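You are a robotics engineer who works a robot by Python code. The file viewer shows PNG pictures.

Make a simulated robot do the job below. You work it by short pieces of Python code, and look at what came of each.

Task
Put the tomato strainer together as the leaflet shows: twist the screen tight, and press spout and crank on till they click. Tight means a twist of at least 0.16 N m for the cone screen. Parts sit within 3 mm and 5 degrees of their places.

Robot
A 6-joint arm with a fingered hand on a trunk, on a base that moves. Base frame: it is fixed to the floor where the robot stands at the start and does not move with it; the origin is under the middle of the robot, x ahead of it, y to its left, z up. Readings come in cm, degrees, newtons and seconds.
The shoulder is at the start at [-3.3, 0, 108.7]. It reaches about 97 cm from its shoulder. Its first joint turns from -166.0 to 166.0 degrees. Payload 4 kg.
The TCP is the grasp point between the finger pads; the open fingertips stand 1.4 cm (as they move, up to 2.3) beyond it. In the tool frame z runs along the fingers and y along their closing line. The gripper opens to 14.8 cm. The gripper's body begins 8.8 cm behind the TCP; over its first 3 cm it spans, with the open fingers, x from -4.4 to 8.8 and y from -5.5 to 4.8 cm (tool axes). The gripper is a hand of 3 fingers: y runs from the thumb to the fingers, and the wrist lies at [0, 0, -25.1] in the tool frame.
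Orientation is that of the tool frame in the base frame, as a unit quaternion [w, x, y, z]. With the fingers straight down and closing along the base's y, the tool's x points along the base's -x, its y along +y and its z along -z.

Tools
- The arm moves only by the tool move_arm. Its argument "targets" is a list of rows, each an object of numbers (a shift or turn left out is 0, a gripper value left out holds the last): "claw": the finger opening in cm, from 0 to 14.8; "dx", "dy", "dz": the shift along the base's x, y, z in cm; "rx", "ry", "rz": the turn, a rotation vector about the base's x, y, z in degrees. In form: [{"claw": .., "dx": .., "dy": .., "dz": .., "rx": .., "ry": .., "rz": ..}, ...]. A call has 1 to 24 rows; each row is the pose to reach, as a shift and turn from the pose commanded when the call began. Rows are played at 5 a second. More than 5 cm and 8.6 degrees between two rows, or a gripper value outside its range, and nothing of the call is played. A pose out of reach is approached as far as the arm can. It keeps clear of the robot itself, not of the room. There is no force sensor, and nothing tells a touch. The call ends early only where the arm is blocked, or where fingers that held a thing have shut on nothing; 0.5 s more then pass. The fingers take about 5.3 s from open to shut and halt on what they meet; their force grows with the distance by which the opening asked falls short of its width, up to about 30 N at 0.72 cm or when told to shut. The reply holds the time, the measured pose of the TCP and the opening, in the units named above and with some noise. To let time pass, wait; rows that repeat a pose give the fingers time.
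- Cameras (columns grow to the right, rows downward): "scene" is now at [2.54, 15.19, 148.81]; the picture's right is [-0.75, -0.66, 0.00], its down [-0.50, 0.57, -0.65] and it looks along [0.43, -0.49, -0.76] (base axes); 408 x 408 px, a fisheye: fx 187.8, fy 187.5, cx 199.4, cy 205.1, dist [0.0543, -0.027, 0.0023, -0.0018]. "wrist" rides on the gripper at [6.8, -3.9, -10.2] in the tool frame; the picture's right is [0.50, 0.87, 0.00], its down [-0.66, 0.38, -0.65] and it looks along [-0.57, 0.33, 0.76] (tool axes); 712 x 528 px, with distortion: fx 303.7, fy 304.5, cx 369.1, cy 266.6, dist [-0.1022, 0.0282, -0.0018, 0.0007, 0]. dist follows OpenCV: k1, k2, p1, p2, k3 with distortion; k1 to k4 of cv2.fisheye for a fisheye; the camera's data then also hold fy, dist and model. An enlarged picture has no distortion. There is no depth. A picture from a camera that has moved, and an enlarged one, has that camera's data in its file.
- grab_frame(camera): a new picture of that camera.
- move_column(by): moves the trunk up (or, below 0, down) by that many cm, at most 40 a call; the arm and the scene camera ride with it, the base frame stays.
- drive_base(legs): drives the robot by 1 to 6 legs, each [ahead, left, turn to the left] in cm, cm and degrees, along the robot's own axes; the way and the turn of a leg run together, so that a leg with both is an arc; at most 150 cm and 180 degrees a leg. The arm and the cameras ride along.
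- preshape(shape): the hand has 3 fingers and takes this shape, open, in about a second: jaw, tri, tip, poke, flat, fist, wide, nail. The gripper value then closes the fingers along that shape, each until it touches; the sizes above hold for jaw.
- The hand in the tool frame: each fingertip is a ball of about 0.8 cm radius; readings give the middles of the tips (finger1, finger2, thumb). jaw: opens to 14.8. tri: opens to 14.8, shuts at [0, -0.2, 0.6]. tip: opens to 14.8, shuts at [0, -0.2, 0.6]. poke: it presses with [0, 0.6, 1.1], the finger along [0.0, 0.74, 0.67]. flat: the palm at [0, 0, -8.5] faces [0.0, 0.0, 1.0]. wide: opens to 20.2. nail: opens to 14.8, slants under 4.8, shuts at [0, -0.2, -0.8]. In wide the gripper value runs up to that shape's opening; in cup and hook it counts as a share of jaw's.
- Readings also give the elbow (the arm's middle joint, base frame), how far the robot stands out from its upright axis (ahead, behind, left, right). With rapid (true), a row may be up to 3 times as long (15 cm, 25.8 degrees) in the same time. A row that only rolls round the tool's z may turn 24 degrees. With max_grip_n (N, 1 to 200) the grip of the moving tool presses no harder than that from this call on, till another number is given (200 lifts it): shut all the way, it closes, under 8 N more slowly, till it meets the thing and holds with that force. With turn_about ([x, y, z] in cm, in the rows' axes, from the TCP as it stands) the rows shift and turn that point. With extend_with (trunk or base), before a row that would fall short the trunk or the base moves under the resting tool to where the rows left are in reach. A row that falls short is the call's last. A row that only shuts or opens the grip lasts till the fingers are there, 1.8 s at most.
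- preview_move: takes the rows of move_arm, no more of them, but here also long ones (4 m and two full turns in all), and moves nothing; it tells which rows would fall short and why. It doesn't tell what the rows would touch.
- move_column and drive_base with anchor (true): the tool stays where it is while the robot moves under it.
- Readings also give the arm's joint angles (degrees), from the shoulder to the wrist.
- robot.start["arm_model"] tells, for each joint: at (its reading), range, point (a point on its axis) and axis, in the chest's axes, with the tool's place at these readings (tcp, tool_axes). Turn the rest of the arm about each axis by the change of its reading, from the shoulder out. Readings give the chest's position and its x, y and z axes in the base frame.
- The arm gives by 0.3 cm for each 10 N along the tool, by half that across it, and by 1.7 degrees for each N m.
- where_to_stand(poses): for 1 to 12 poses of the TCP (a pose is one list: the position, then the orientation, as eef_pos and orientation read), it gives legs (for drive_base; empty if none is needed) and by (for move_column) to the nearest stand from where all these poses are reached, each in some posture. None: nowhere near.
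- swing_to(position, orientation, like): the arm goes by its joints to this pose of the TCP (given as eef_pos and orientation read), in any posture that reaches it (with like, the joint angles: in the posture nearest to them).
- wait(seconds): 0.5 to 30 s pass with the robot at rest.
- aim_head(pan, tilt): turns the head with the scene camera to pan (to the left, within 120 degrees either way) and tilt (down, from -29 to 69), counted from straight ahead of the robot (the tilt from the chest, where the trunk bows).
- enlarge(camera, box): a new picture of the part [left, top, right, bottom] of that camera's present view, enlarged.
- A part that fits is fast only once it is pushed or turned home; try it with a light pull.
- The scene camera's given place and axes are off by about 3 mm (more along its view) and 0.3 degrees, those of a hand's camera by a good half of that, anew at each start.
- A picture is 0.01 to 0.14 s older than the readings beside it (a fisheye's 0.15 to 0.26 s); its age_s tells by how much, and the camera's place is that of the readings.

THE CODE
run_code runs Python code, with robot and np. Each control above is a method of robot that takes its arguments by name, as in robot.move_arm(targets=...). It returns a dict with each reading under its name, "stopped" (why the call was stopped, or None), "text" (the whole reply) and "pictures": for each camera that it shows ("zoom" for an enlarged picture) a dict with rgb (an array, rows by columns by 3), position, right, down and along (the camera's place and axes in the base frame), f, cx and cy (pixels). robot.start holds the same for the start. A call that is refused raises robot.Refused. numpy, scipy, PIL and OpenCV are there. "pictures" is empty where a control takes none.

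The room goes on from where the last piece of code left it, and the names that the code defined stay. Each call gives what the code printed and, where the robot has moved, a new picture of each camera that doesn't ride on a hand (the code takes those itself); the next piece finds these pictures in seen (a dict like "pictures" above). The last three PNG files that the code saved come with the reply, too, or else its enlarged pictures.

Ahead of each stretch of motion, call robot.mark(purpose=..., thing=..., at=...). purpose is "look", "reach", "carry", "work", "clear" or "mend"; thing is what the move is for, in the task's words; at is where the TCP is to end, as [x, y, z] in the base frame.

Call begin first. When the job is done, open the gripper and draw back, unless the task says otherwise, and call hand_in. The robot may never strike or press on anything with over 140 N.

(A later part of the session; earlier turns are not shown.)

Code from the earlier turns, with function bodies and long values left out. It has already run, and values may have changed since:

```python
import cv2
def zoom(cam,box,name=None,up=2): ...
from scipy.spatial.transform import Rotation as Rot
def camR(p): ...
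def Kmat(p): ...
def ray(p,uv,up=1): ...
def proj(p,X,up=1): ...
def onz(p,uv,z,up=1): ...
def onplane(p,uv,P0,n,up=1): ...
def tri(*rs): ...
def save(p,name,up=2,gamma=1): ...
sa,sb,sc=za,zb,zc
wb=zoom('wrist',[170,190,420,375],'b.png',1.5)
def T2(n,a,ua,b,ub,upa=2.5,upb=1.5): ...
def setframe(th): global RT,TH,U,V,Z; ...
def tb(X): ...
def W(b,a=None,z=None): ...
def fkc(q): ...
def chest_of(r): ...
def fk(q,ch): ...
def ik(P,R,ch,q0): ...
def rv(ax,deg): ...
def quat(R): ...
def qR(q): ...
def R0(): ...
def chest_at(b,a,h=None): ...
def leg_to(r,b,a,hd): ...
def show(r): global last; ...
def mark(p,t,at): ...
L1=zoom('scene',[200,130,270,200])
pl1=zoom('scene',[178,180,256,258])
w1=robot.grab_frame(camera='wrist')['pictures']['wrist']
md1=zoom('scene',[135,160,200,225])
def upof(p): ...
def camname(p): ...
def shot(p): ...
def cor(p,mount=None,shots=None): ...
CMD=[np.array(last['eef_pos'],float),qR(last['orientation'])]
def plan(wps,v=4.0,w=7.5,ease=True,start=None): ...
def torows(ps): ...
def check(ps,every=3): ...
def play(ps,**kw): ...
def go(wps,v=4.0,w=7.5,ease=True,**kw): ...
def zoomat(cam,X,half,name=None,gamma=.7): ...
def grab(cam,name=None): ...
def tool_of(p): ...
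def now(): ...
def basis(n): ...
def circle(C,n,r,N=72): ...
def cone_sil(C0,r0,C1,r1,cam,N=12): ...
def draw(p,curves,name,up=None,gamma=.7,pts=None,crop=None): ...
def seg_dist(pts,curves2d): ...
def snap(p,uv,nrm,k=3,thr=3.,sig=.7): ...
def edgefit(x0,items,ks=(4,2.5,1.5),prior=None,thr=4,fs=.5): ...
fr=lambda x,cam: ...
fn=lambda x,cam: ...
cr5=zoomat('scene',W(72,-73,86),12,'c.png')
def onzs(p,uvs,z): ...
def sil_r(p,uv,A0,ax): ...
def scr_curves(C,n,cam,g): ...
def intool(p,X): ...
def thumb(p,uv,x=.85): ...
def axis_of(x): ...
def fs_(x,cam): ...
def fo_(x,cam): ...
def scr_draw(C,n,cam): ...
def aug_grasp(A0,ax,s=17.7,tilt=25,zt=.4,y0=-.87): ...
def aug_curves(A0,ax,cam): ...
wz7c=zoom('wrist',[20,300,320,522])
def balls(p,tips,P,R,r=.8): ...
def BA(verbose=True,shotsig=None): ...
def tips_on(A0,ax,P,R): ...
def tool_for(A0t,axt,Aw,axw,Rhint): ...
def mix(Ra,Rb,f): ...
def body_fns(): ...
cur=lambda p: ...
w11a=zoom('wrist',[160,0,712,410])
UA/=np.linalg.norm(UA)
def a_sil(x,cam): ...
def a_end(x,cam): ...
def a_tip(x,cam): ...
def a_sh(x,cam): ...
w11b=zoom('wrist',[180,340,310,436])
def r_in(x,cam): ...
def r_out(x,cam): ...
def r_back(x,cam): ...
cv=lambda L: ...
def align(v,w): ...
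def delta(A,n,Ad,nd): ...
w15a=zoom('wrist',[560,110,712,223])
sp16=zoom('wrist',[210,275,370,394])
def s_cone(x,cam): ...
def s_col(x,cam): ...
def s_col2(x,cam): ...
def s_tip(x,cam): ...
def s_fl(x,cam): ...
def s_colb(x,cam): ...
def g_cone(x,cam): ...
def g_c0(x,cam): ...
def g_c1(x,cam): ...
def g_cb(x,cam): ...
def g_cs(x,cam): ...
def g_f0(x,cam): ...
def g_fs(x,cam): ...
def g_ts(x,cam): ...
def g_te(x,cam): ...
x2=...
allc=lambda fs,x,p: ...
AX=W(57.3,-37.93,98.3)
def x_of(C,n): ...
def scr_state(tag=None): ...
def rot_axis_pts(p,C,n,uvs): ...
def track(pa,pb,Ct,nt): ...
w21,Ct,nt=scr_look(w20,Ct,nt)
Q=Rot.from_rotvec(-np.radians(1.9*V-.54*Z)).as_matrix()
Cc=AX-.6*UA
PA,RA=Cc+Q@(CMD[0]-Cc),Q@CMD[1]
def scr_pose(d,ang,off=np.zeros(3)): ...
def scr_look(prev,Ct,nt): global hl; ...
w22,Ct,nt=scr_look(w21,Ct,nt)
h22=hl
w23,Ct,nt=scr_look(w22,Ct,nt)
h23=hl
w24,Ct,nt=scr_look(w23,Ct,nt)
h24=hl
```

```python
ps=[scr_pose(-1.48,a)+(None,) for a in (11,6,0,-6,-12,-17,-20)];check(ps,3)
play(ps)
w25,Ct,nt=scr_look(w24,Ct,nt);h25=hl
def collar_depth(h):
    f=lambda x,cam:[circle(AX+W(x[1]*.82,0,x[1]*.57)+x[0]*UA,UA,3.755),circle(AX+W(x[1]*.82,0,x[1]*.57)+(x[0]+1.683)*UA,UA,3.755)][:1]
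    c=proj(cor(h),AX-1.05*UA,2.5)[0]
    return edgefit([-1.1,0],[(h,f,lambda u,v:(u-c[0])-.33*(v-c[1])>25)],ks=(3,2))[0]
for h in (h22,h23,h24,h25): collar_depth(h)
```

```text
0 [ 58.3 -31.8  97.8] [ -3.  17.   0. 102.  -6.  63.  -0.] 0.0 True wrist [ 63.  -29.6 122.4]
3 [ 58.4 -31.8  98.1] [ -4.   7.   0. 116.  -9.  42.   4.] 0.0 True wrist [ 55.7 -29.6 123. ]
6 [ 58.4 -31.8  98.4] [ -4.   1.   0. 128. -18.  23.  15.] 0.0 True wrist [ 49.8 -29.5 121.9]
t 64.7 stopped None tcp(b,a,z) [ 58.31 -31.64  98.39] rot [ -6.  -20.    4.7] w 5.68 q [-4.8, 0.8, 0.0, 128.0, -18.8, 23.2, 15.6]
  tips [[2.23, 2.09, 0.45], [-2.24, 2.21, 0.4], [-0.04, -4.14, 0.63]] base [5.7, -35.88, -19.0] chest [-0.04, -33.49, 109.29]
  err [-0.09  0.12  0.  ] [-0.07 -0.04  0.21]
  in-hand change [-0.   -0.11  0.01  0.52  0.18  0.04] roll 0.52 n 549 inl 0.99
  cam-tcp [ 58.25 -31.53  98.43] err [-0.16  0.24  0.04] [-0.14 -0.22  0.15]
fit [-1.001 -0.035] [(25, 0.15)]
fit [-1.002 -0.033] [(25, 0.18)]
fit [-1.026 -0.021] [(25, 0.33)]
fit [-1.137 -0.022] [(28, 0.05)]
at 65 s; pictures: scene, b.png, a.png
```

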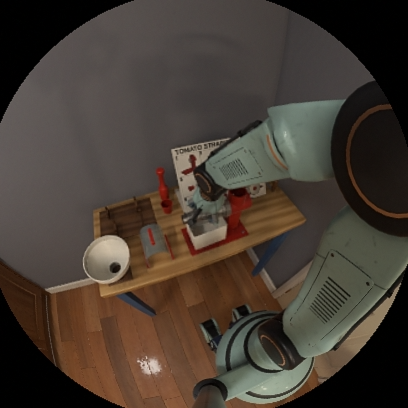

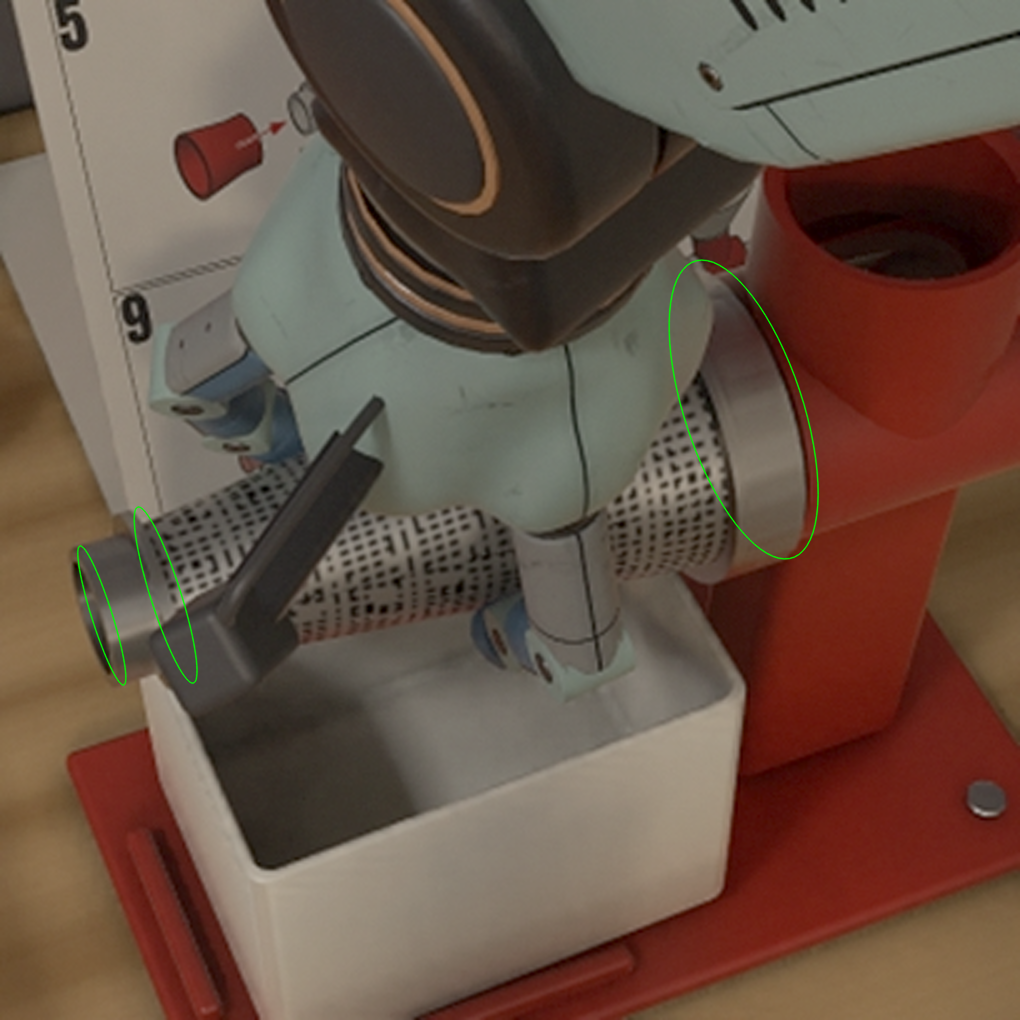

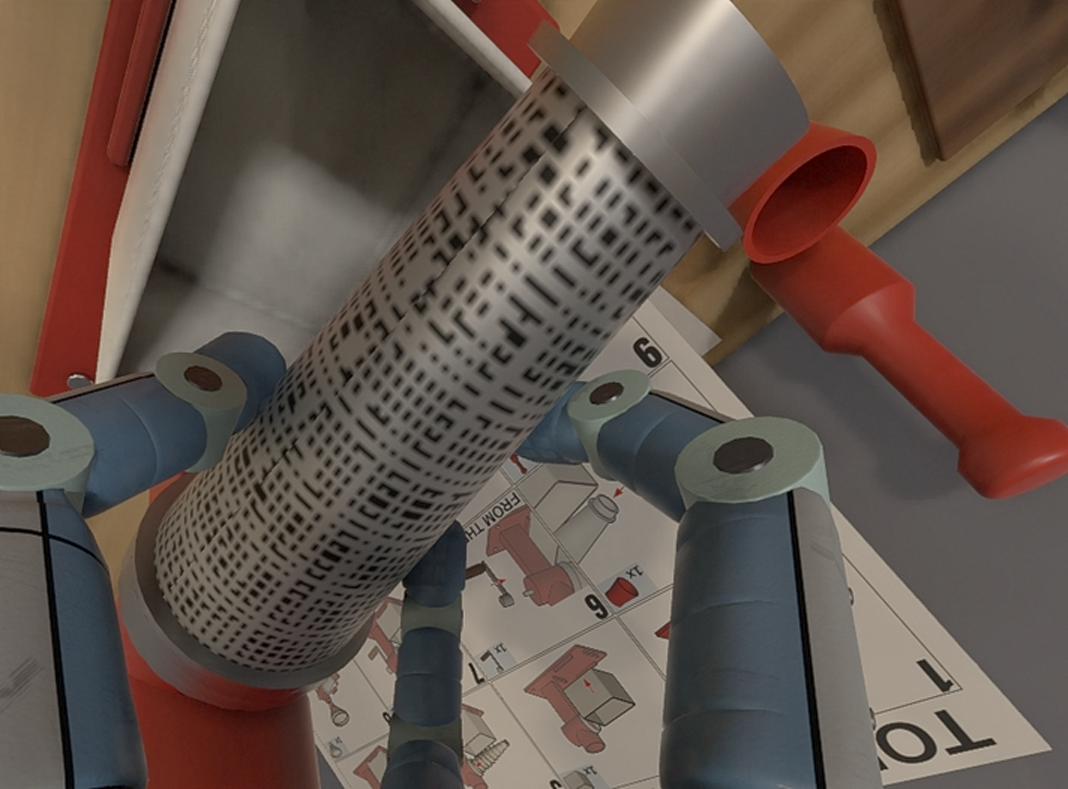

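```python
def tw(d,ang,s=7.0,y0=-1.12):
    R=rv(UA,ang)@rv(Z,6.75)@R0();return AX+W(-.03,0,-.03)+(d+s)*UA-R@np.array([0,y0,.05]),R
def stroke(d0,d1,a0,a1,step=7.5,claw=None):
    n=int(np.ceil(abs(a1-a0)/step))+1;w=np.ones(n);w[0]=w[-1]=.5;f=np.cumsum(w)/w.sum()
    return [tw(d0+(d1-d0)*t,a0+(a1-a0)*t)+(claw,) for t in f]
Pn,Rn=scr_pose(-1.25,-20)
ps=[(Pn,Rn,None),(Pn,Rn,8.8)]+stroke(-1.15,-1.15,-20,44,7.5,8.8)+[tw(-1.15,44)+(5.6,)]
play(ps,max_grip_n=16)
w26=zoom('wrist',[150,0,712,416]);P,R=CMD;Ct,nt=(AX-1.14*UA-P)@R,UA@R
h26=zoomat('scene',W(57,-33,98),10.5,'c.png');collar_depth(h26)
ps=stroke(-1.22,-1.3,44,9);play(ps)
w27,Ct,nt=scr_look(w26,Ct,nt);h27=hl;collar_depth(h27)
```

```text
t 69.6 stopped None tcp(b,a,z) [ 57.98 -31.86  97.44] rot [ 2.9 44.1  6.2] w 5.99 q [-0.4, 39.5, 0.0, 73.2, 0.1, 102.2, -6.8]
  tips [[2.39, 2.12, 0.4], [-2.35, 2.13, 0.4], [-0.04, -4.14, 0.63]] base [5.7, -35.88, -19.0] chest [0.08, -33.59, 109.19]
  err [-0.16  0.09 -0.09] [ 0.03  0.18 -0.27]
fit [-1.112 -0.034] [(27, 0.22)]
t 71.2 stopped None tcp(b,a,z) [ 58.43 -32.12  98.06] rot [0.7 9.  6.6] w 5.96 q [-0.2, 15.6, 0.0, 103.2, 0.1, 61.0, -7.0]
  tips [[2.35, 2.09, 0.43], [-2.31, 1.97, 0.38], [-0.03, -4.19, 0.64]] base [5.7, -35.88, -19.0] chest [0.09, -33.57, 109.19]
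  err [ 0.03 -0.02 -0.09] [ 0.09  0.01 -0.15]
  in-hand change [ 0.04 -0.05  0.02 -0.42 -0.21 -0.02] roll -0.44 n 626 inl 1.0
  cam-tcp [ 58.53 -32.01  98.2 ] err [0.13 0.09 0.06] [ 0.04  0.05 -0.15]
fit [-1.179 -0.007] [(29, 0.16)]
at 71 s; pictures: scene, c.png, b.png, a.png
```

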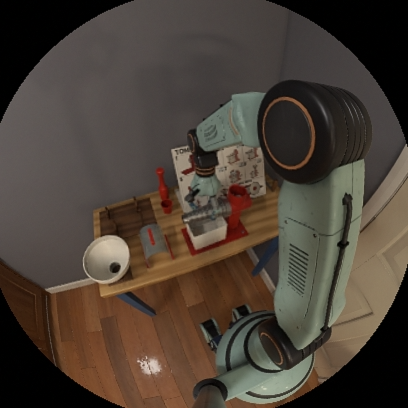

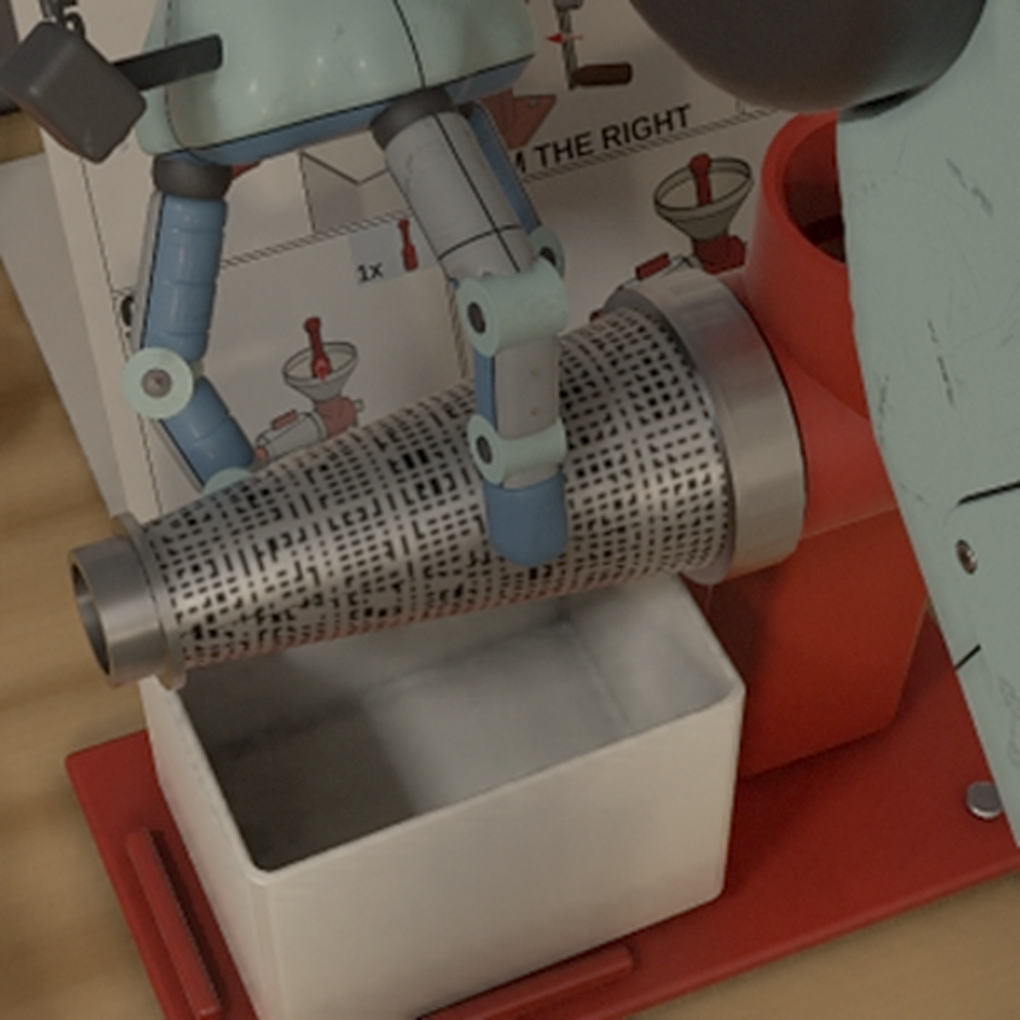

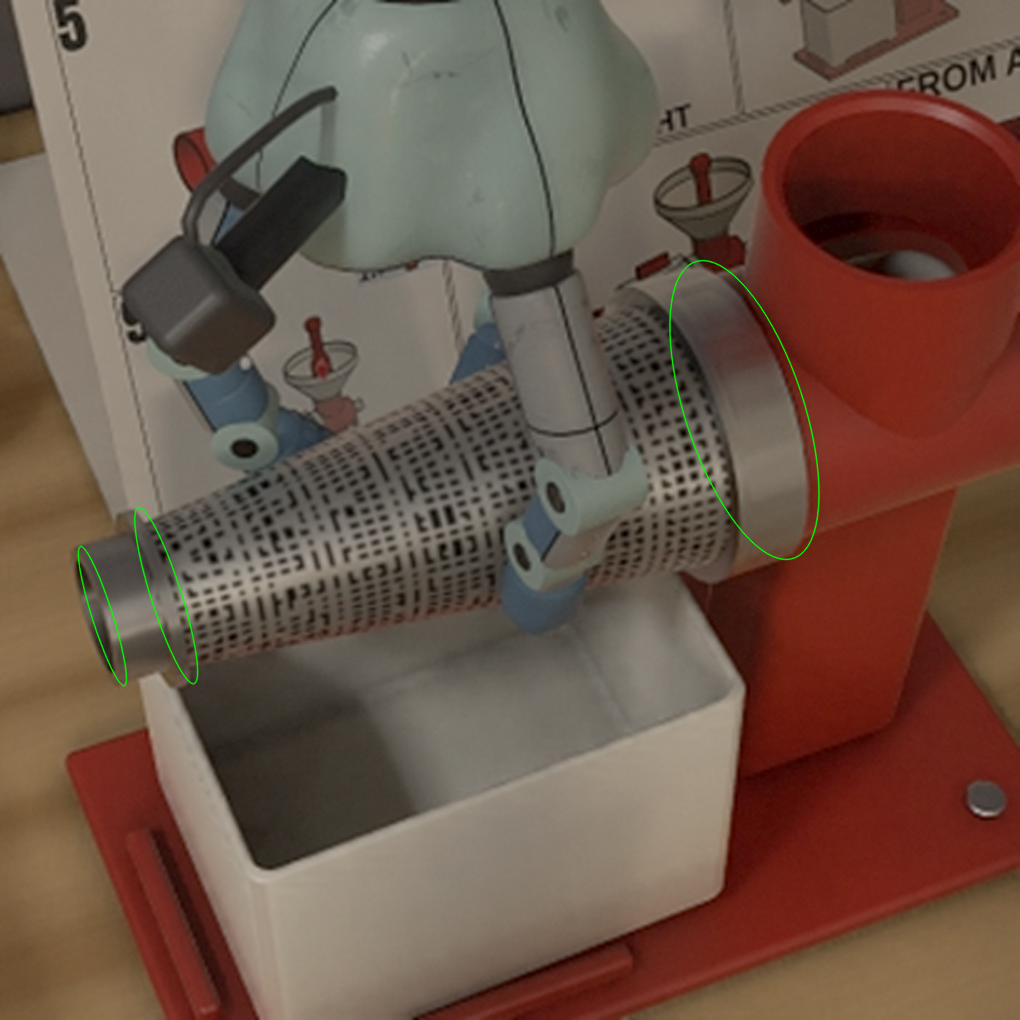

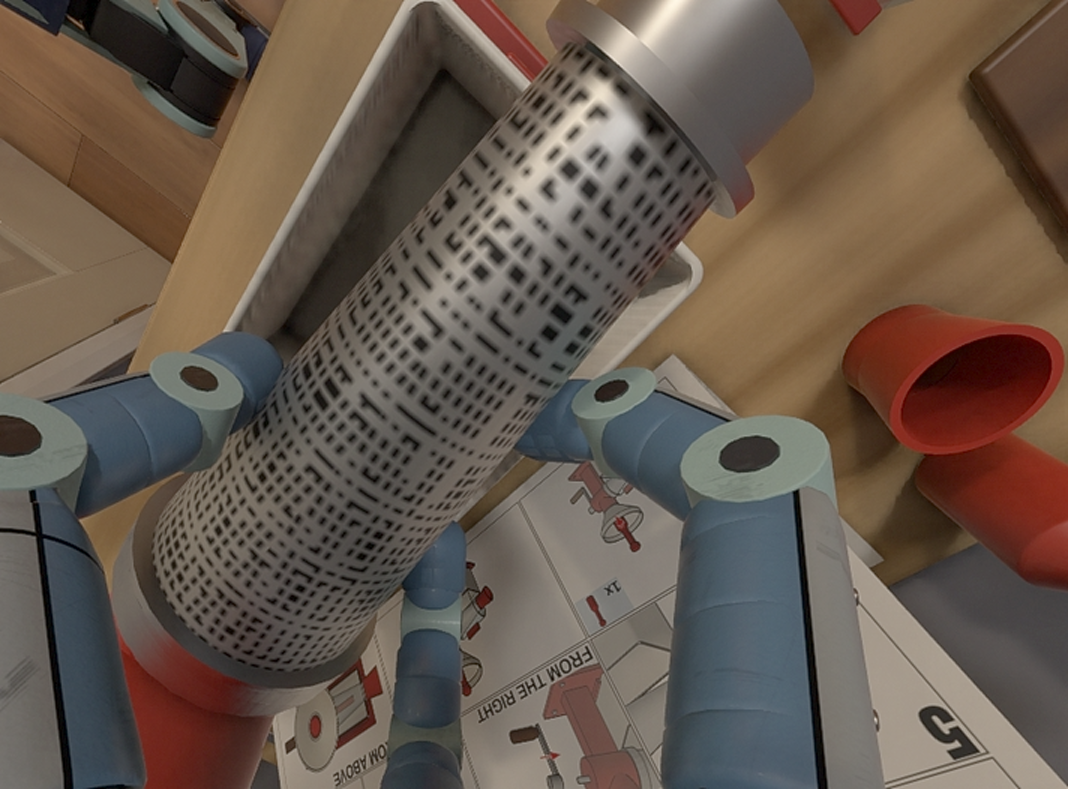

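```python
def unwrap(p,Ct,nt):
    P,R=tool_of(p);C,n=P+R@Ct,R@nt;q=cor(p);e1=q['position']-C;e1=e1-(e1@n)*n;e1/=np.linalg.norm(e1);e2=np.cross(n,e1)
    s=np.arange(6,14.2,.03);th=np.radians(np.arange(-60,60.01,.5));r=x2[7]+(x2[8]-x2[7])/(x2[9]-x2[6])*(s-x2[6])
    X=C+s[:,None,None]*n+r[:,None,None]*(np.cos(th)[None,:,None]*e1+np.sin(th)[None,:,None]*e2)
    uv=proj(q,X.reshape(-1,3)).reshape(len(s),len(th),2).astype(np.float32)
    g=cv2.remap(cv2.cvtColor(p['rgb'],cv2.COLOR_RGB2GRAY),uv[...,0],uv[...,1],cv2.INTER_LINEAR).astype(np.float32)
    return g/(cv2.GaussianBlur(g,(0,0),10)+3)-1
def slip(pa,pb,Ct,nt):
    a,b=unwrap(pa,Ct,nt),unwrap(pb,Ct,nt);best=[]
    for k in range(-30,170):
        A_=a[12:-12,max(0,-k):a.shape[1]-max(0,k)];B_=b[:,max(0,k):b.shape[1]-max(0,-k)]
        m=cv2.matchTemplate(B_,A_,cv2.TM_CCOEFF_NORMED);best.append((float(m.max()),k*.5,(int(m.argmax())-12)*.03))
    r=max(best);print('  slip deg',r[1],'corr',round(r[0],2),'axial',round(r[2],2));return r[1]
slip(w26,w27,Ct,nt)
ps=stroke(-1.32,-1.38,9,-25);play(ps)
w28,_,_=scr_look(w27,Ct,nt);h28=hl;collar_depth(h28);slip(w27,w28,Ct,nt)
```

```text
slip deg -2.5 corr 0.86 axial 0.03
t 72.7 stopped None tcp(b,a,z) [ 58.34 -31.97  98.55] rot [ -1.7 -24.8   6.4] w 5.89 q [-0.3, -1.4, 0.0, 131.7, -0.7, 15.5, -6.3]
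  tips [[2.22, 2.01, 0.39], [-2.23, 1.91, 0.38], [-0.02, -4.32, 0.64]] base [5.7, -35.88, -19.0] chest [0.07, -33.55, 109.19]
  err [ 0.06  0.21 -0.24] [-0.04  0.11 -0.22]
  in-hand change [ 0.02 -0.1  -0.01 -0.36  0.12 -0.12] roll -0.34 n 598 inl 1.0
  cam-tcp [ 58.34 -32.13  98.68] err [ 0.05  0.05 -0.1 ] [-0.13  0.11 -0.21]
fit [-1.278 -0.   ] [(20, 0.13)]
  slip deg -3.5 corr 0.71 axial -0.03
at 73 s; pictures: scene, b.png, a.png
```

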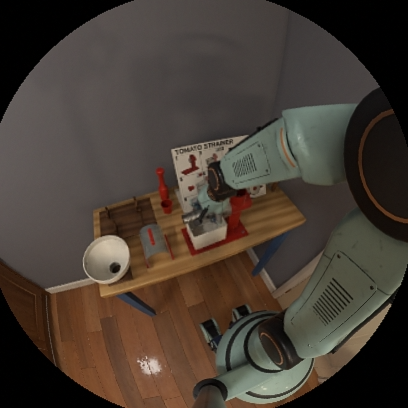

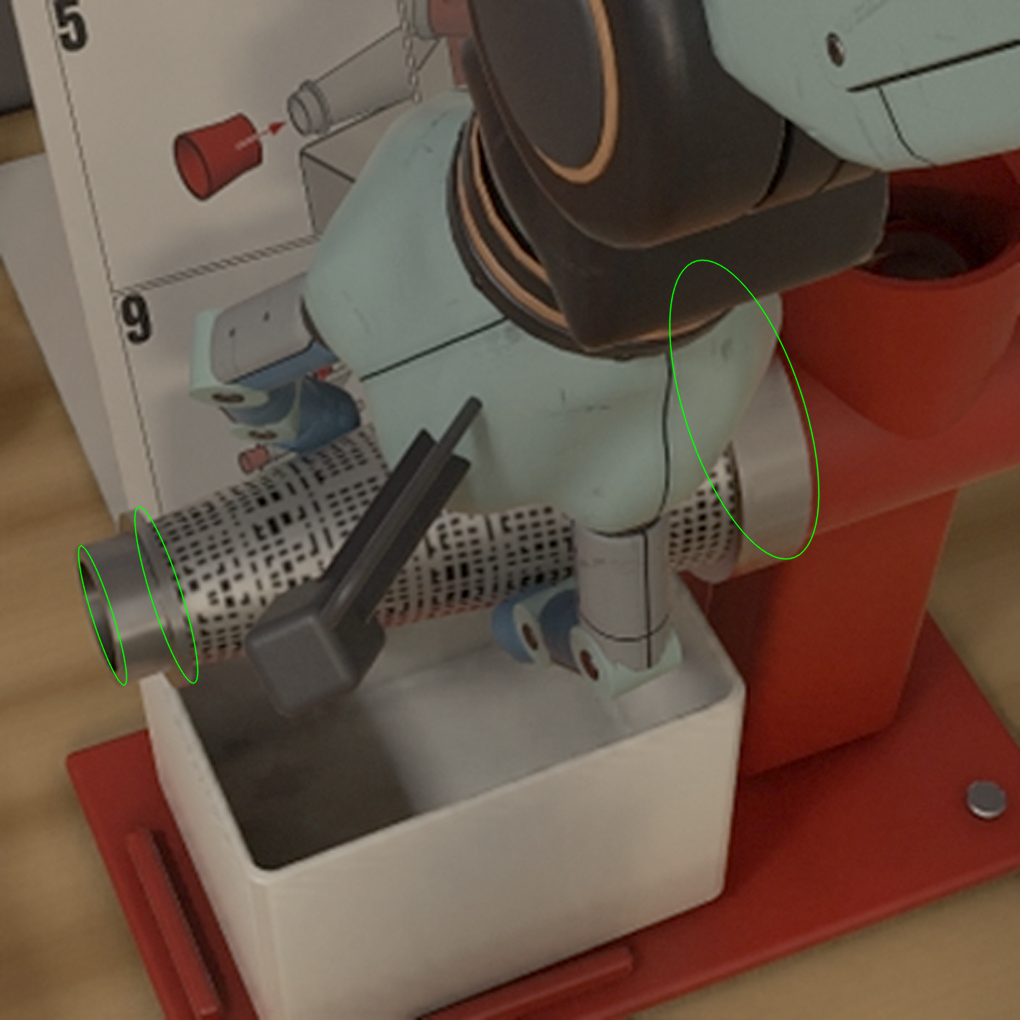

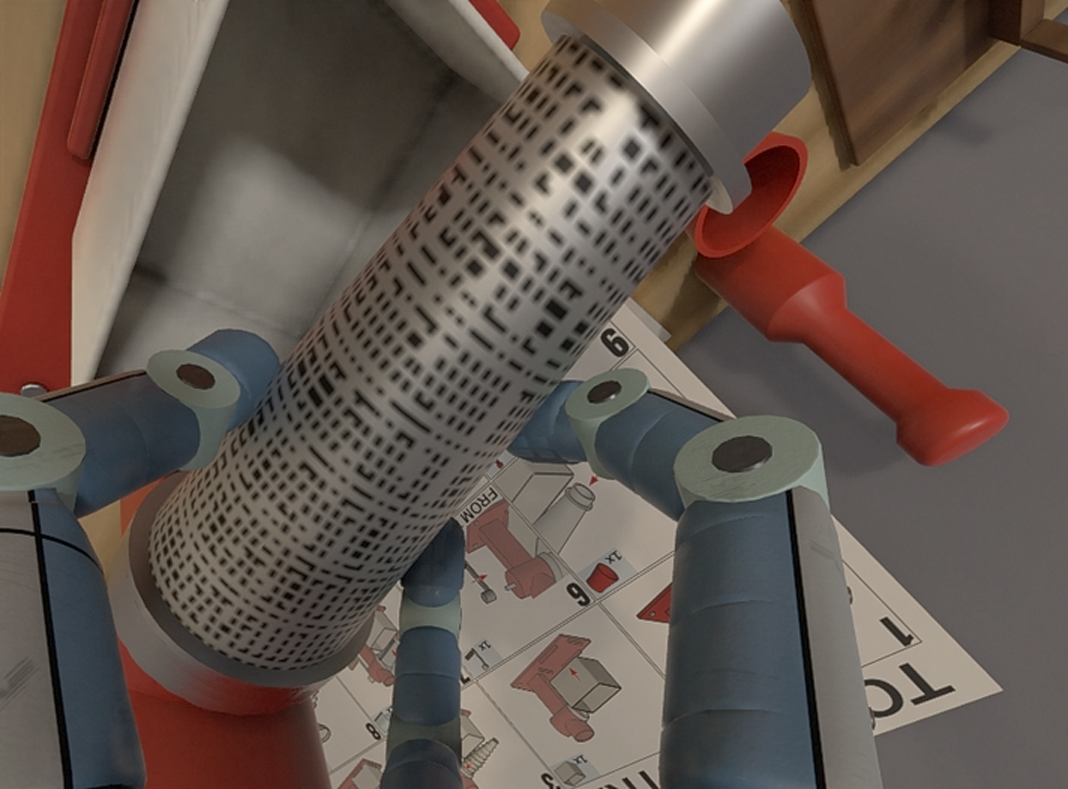

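```python
def tw(d,ang,s=7.0,y0=-1.12):
    R=rv(UA,ang)@rv(Z,6.75)@R0();return AX+W(-.03,0,-.13)+(d+s)*UA-R@np.array([0,y0,.05]),R
ps=[(CMD[0],CMD[1],8.8)]+stroke(-1.3,-1.3,-25,44,7.5,8.8)+[tw(-1.3,44)+(5.6,)]
play(ps,max_grip_n=16)
w29=zoom('wrist',[150,0,712,416]);P,R=CMD;Ct,nt=(AX-1.28*UA+W(0,0,-.1)-P)@R,UA@R
ps=stroke(-1.33,-1.42,44,4);play(ps)
w30,_,_=scr_look(w29,Ct,nt);h30=hl;collar_depth(h30);slip(w29,w30,Ct,nt)
```

```text
t 77.4 stopped None tcp(b,a,z) [ 58.13 -32.14  97.45] rot [ 2.8 44.1  6.3] w 5.99 q [-0.2, 39.5, 0.0, 73.2, 0.0, 102.0, -7.0]
  tips [[2.31, 2.08, 0.39], [-2.45, 2.04, 0.44], [0.02, -4.12, 0.61]] base [5.7, -35.88, -19.0] chest [0.07, -33.59, 109.19]
  err [ 0.   -0.05  0.02] [-0.06  0.15 -0.06]
t 79.3 stopped None tcp(b,a,z) [ 58.39 -32.19  98.13] rot [0.1 4.3 6.7] w 5.9 q [-0.1, 12.6, 0.0, 107.5, -0.1, 54.9, -7.1]
  tips [[2.31, 2.08, 0.39], [-2.34, 2.0, 0.4], [0.02, -4.12, 0.61]] base [5.7, -35.88, -19.0] chest [0.08, -33.6, 109.19]
  err [-0.02  0.03 -0.01] [-0.15  0.29 -0.03]
  in-hand change [ 0.   -0.    0.    1.6   0.29  0.09] roll 1.63 n 602 inl 0.99
  cam-tcp [ 58.4  -32.24  98.21] err [-0.01 -0.02  0.07] [-0.18  0.24 -0.09]
fit [-1.33  -0.021] [(31, 0.14)]
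  slip deg 1.5 corr 0.97 axial 0.0
at 79 s; pictures: scene, b.png, a.png
```

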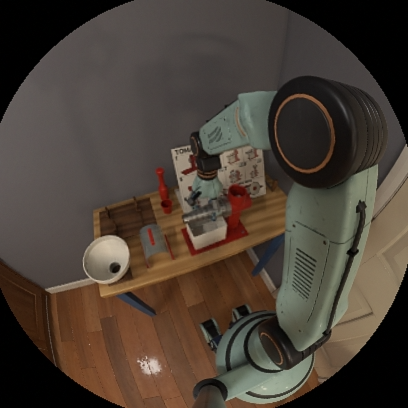

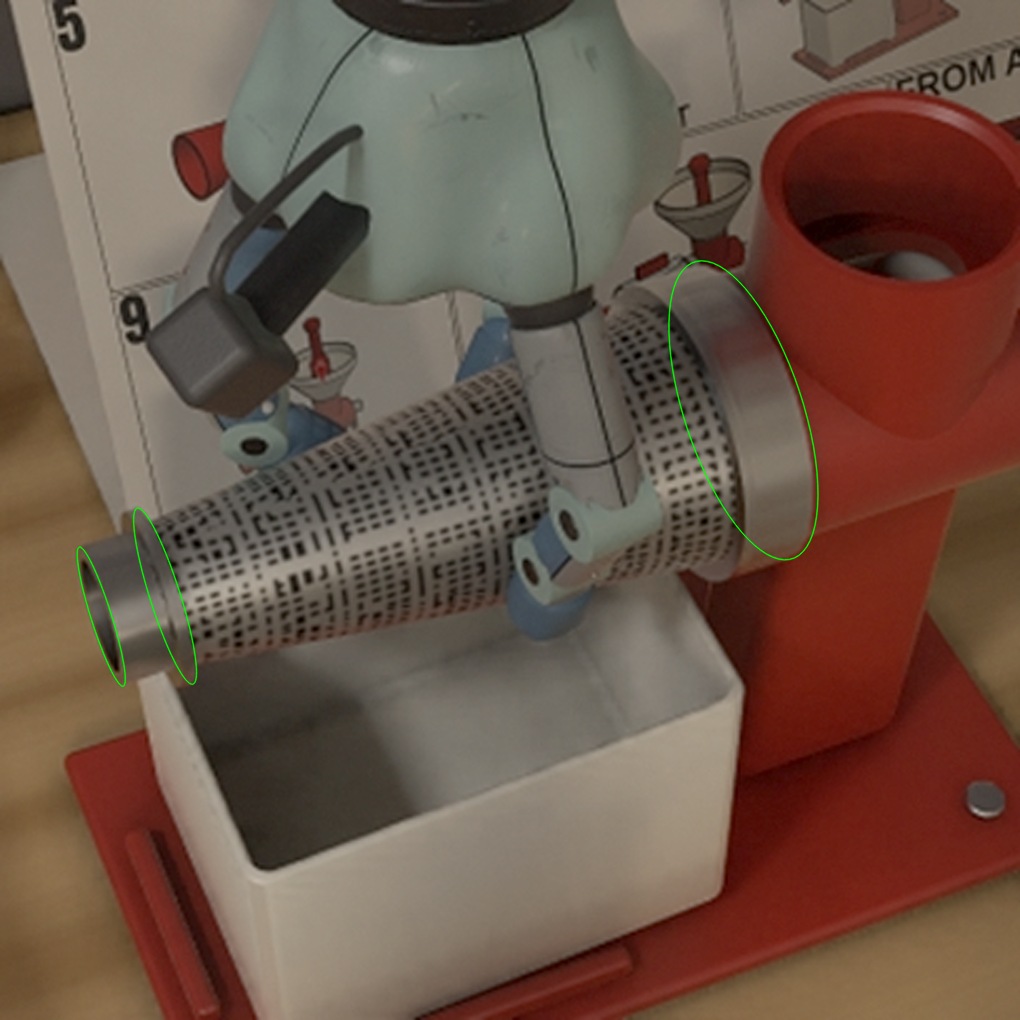

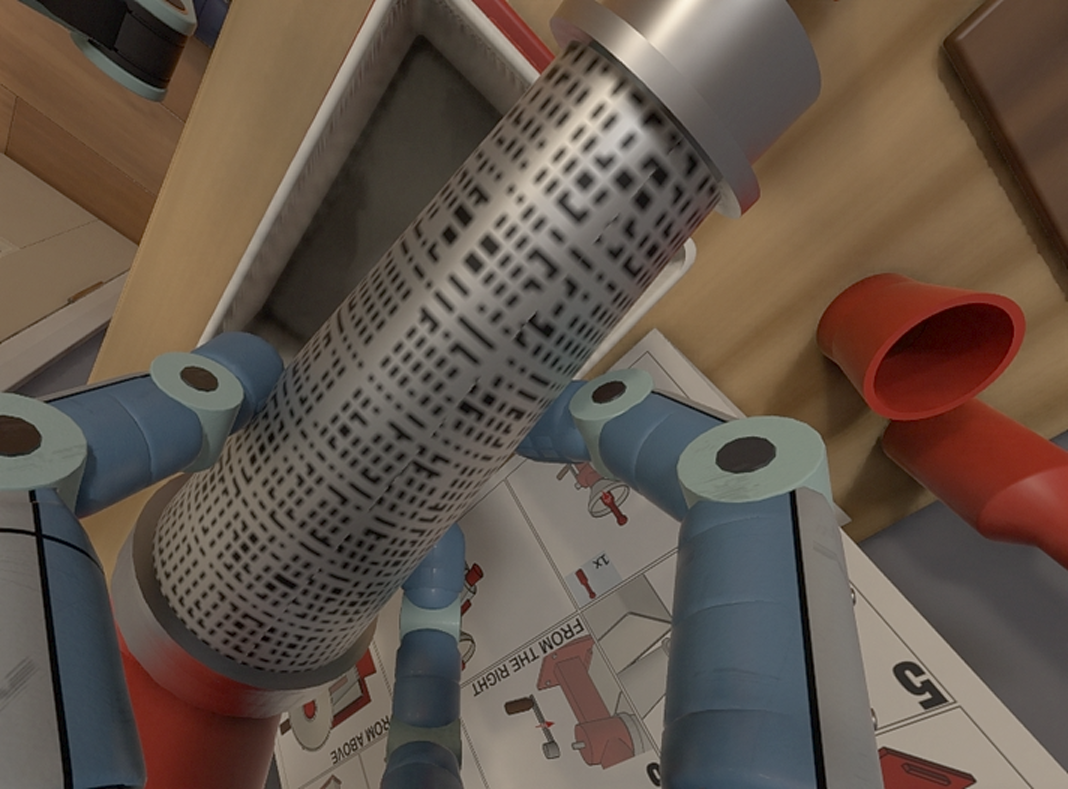

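```python
play(stroke(-1.42,-1.44,4,-8,4))
w31,_,_=scr_look(w30,Ct,nt);h31=hl;collar_depth(h31);slip(w30,w31,Ct,nt)
```

```text
t 80.4 stopped None tcp(b,a,z) [ 58.43 -32.27  98.18] rot [-0.6 -7.2  6.6] w 5.87 q [-0.1, 6.2, 0.0, 117.3, -0.3, 40.0, -6.7]
  tips [[2.31, 2.04, 0.35], [-2.34, 2.0, 0.4], [-0.01, -4.15, 0.56]] base [5.7, -35.88, -19.0] chest [0.08, -33.59, 109.19]
  err [ 0.04 -0.03 -0.19] [-0.17  0.81 -0.14]
  in-hand change [-0.   -0.04 -0.05  1.95  0.21 -0.18] roll 1.96 n 602 inl 0.99
  cam-tcp [ 58.49 -32.22  98.35] err [ 0.1   0.02 -0.02] [-0.21  0.74 -0.23]
fit [-1.363 -0.028] [(29, 0.16)]
  slip deg 1.0 corr 0.9 axial -0.03
at 80 s; pictures: scene, b.png, a.png
```

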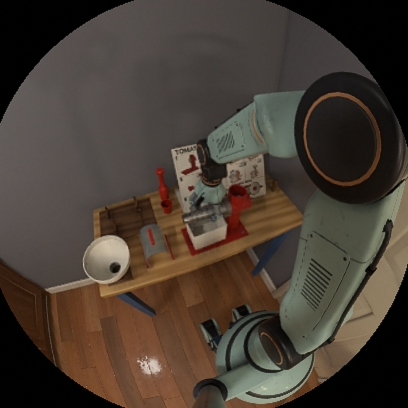

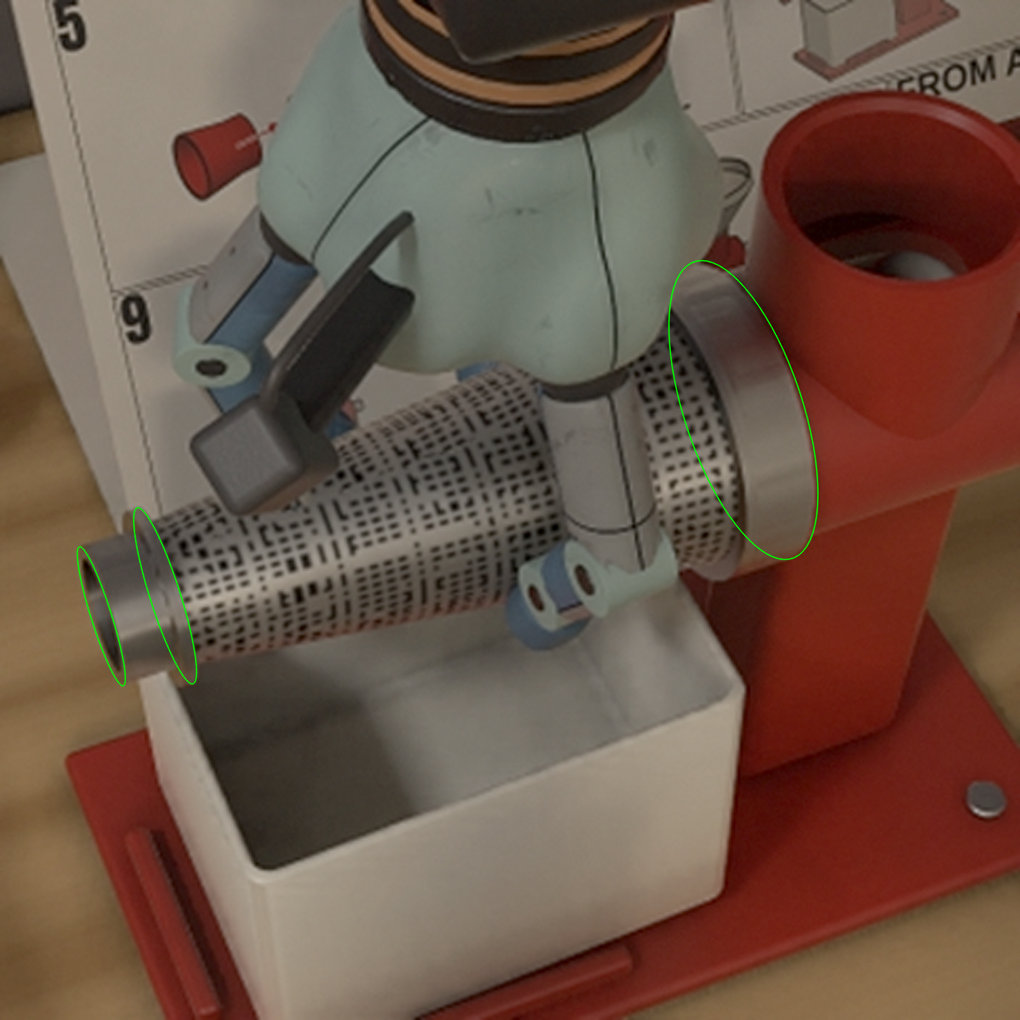

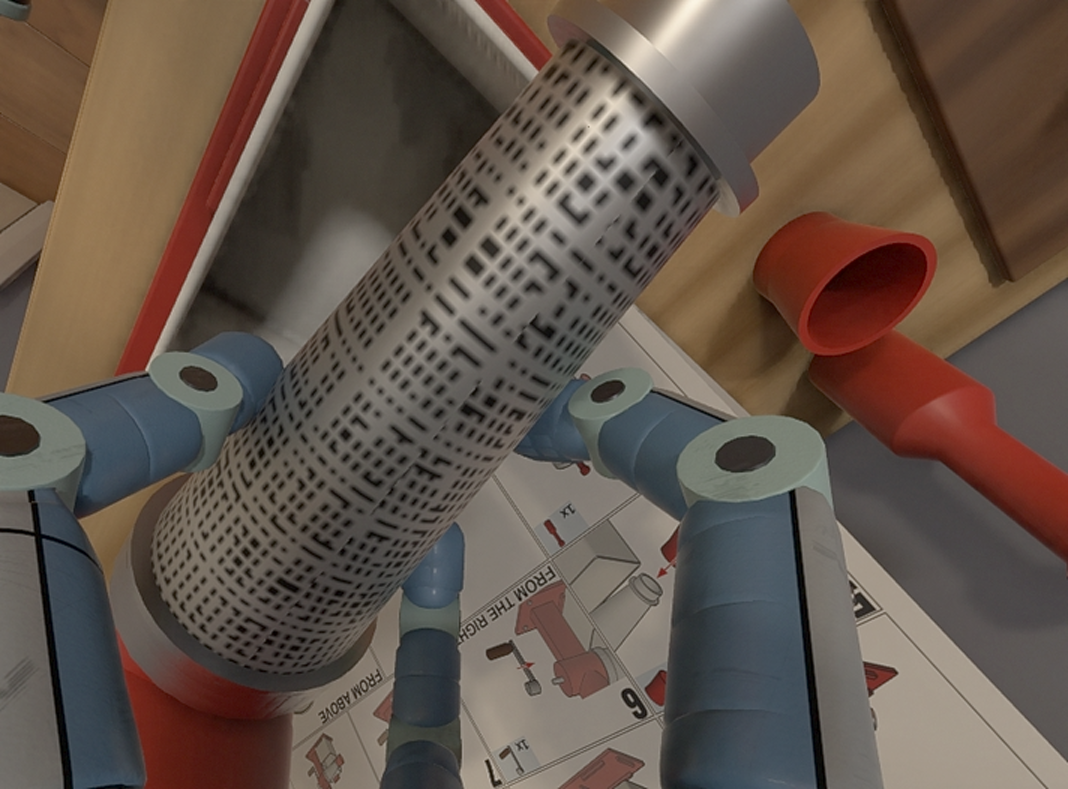

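```python
def T(*a):
    X,e=tri(*[ray(cor(p),uv,upof(p)) for p,uv in a]);print(tb(X).round(2),e);return X
LTL=T((w28,(1003,688)),(w25,(1052,748)),(w1,(592,648)),(sb,(533,0))) if 0 else T((w28,(1003,688)),(w25,(1052,748)),(w1,(592,648)))
LBL=T((w27,(670,355)),(w11a,(503,487)),(pl1,(113,494)),(wb,(139,162)))
LBR=T((w11b,(647,443)),(cr5,(427,701)),(wz7c,(109,521)))
LTR=T((L1,(862,68)),(w1,(296,577)))
def sp_top(x,cam): C=W(x[:3]);return [circle(C,Z,x[3]),circle(C,Z,x[4])]
def sp_cone(x,cam): C=W(x[:3]);return cone_sil(C-x[6]*Z,x[5],C,x[3],cam,8)
def sp_mid(x,cam): C=W(x[:3]);return [circle(C-x[6]*Z,Z,x[5])]
def sp_bot(x,cam): C=W(x[:3]);return [circle(C-x[7]*Z,Z,x[5])]
xp,E=edgefit([76,-21.08,87.35,2.6,2.25,2.0,3.7,5.1],[(w15a,sp_top,[(487,630),(540,722),(640,751),(850,700),(1030,540),(1000,292),(920,283),(750,337),(580,455),(523,620),(650,724),(900,635),(1047,420),(910,319),(700,390)]),(w15a,sp_mid,[(370,490),(385,430),(480,325),(640,261),(385,552)]),(w15a,sp_bot,[(312,460),(330,395),(420,297),(570,236),(325,510)]),(w15a,sp_cone,[(440,617),(800,272)]),(md1,sp_top),(sp16,sp_top),(w30,sp_top),(md1,sp_bot,[(480,828),(535,850),(590,830)])],ks=(6,3,1.5))
draw(w15a,allc((sp_top,sp_cone,sp_mid,sp_bot),xp,w15a),'a.png');draw(sp16,allc((sp_top,sp_cone,sp_mid,sp_bot),xp,sp16),'b.png');
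def hp_top(x,cam): C=W(x[:3]);return [circle(C,Z,x[3],120)]
hp1=zoomat('scene',W(54.5,6,90),12)
xh,E=edgefit([54.6,6,94.6,8.5],[(sa,hp_top,[(187,740),(260,590),(380,527),(500,508),(640,530),(740,600),(773,690)]),(wb,hp_top,[(631,550),(680,630),(780,665),(930,632),(976,560)])],ks=(4,2))
draw(hp1,hp_top(xh,0),'c.png');
```

```text
[ 83.45 -27.54 108.84] [0.2, 0.1, 0.17]
[ 68.38 -27.46  82.78] [0.04, 0.09, 0.11, 0.07]
[ 67.72 -69.32  82.91] [0.15, 0.16, 0.23]
[ 80.94 -68.17 109.78] [0.06, 0.06]
fit [ 76.217 -21.123  87.233   2.702   2.35    2.127   3.613   4.985] [(15, 2.07), (5, 0.4), (5, 0.25), (2, 0.46), (129, 0.72), (143, 0.16), (125, 1.21), (3, 0.49)]
fit [54.619  5.687 95.061  8.495] [(7, 1.87), (5, 0.1)]
at 80 s; pictures: a.png, b.png, c.png
```

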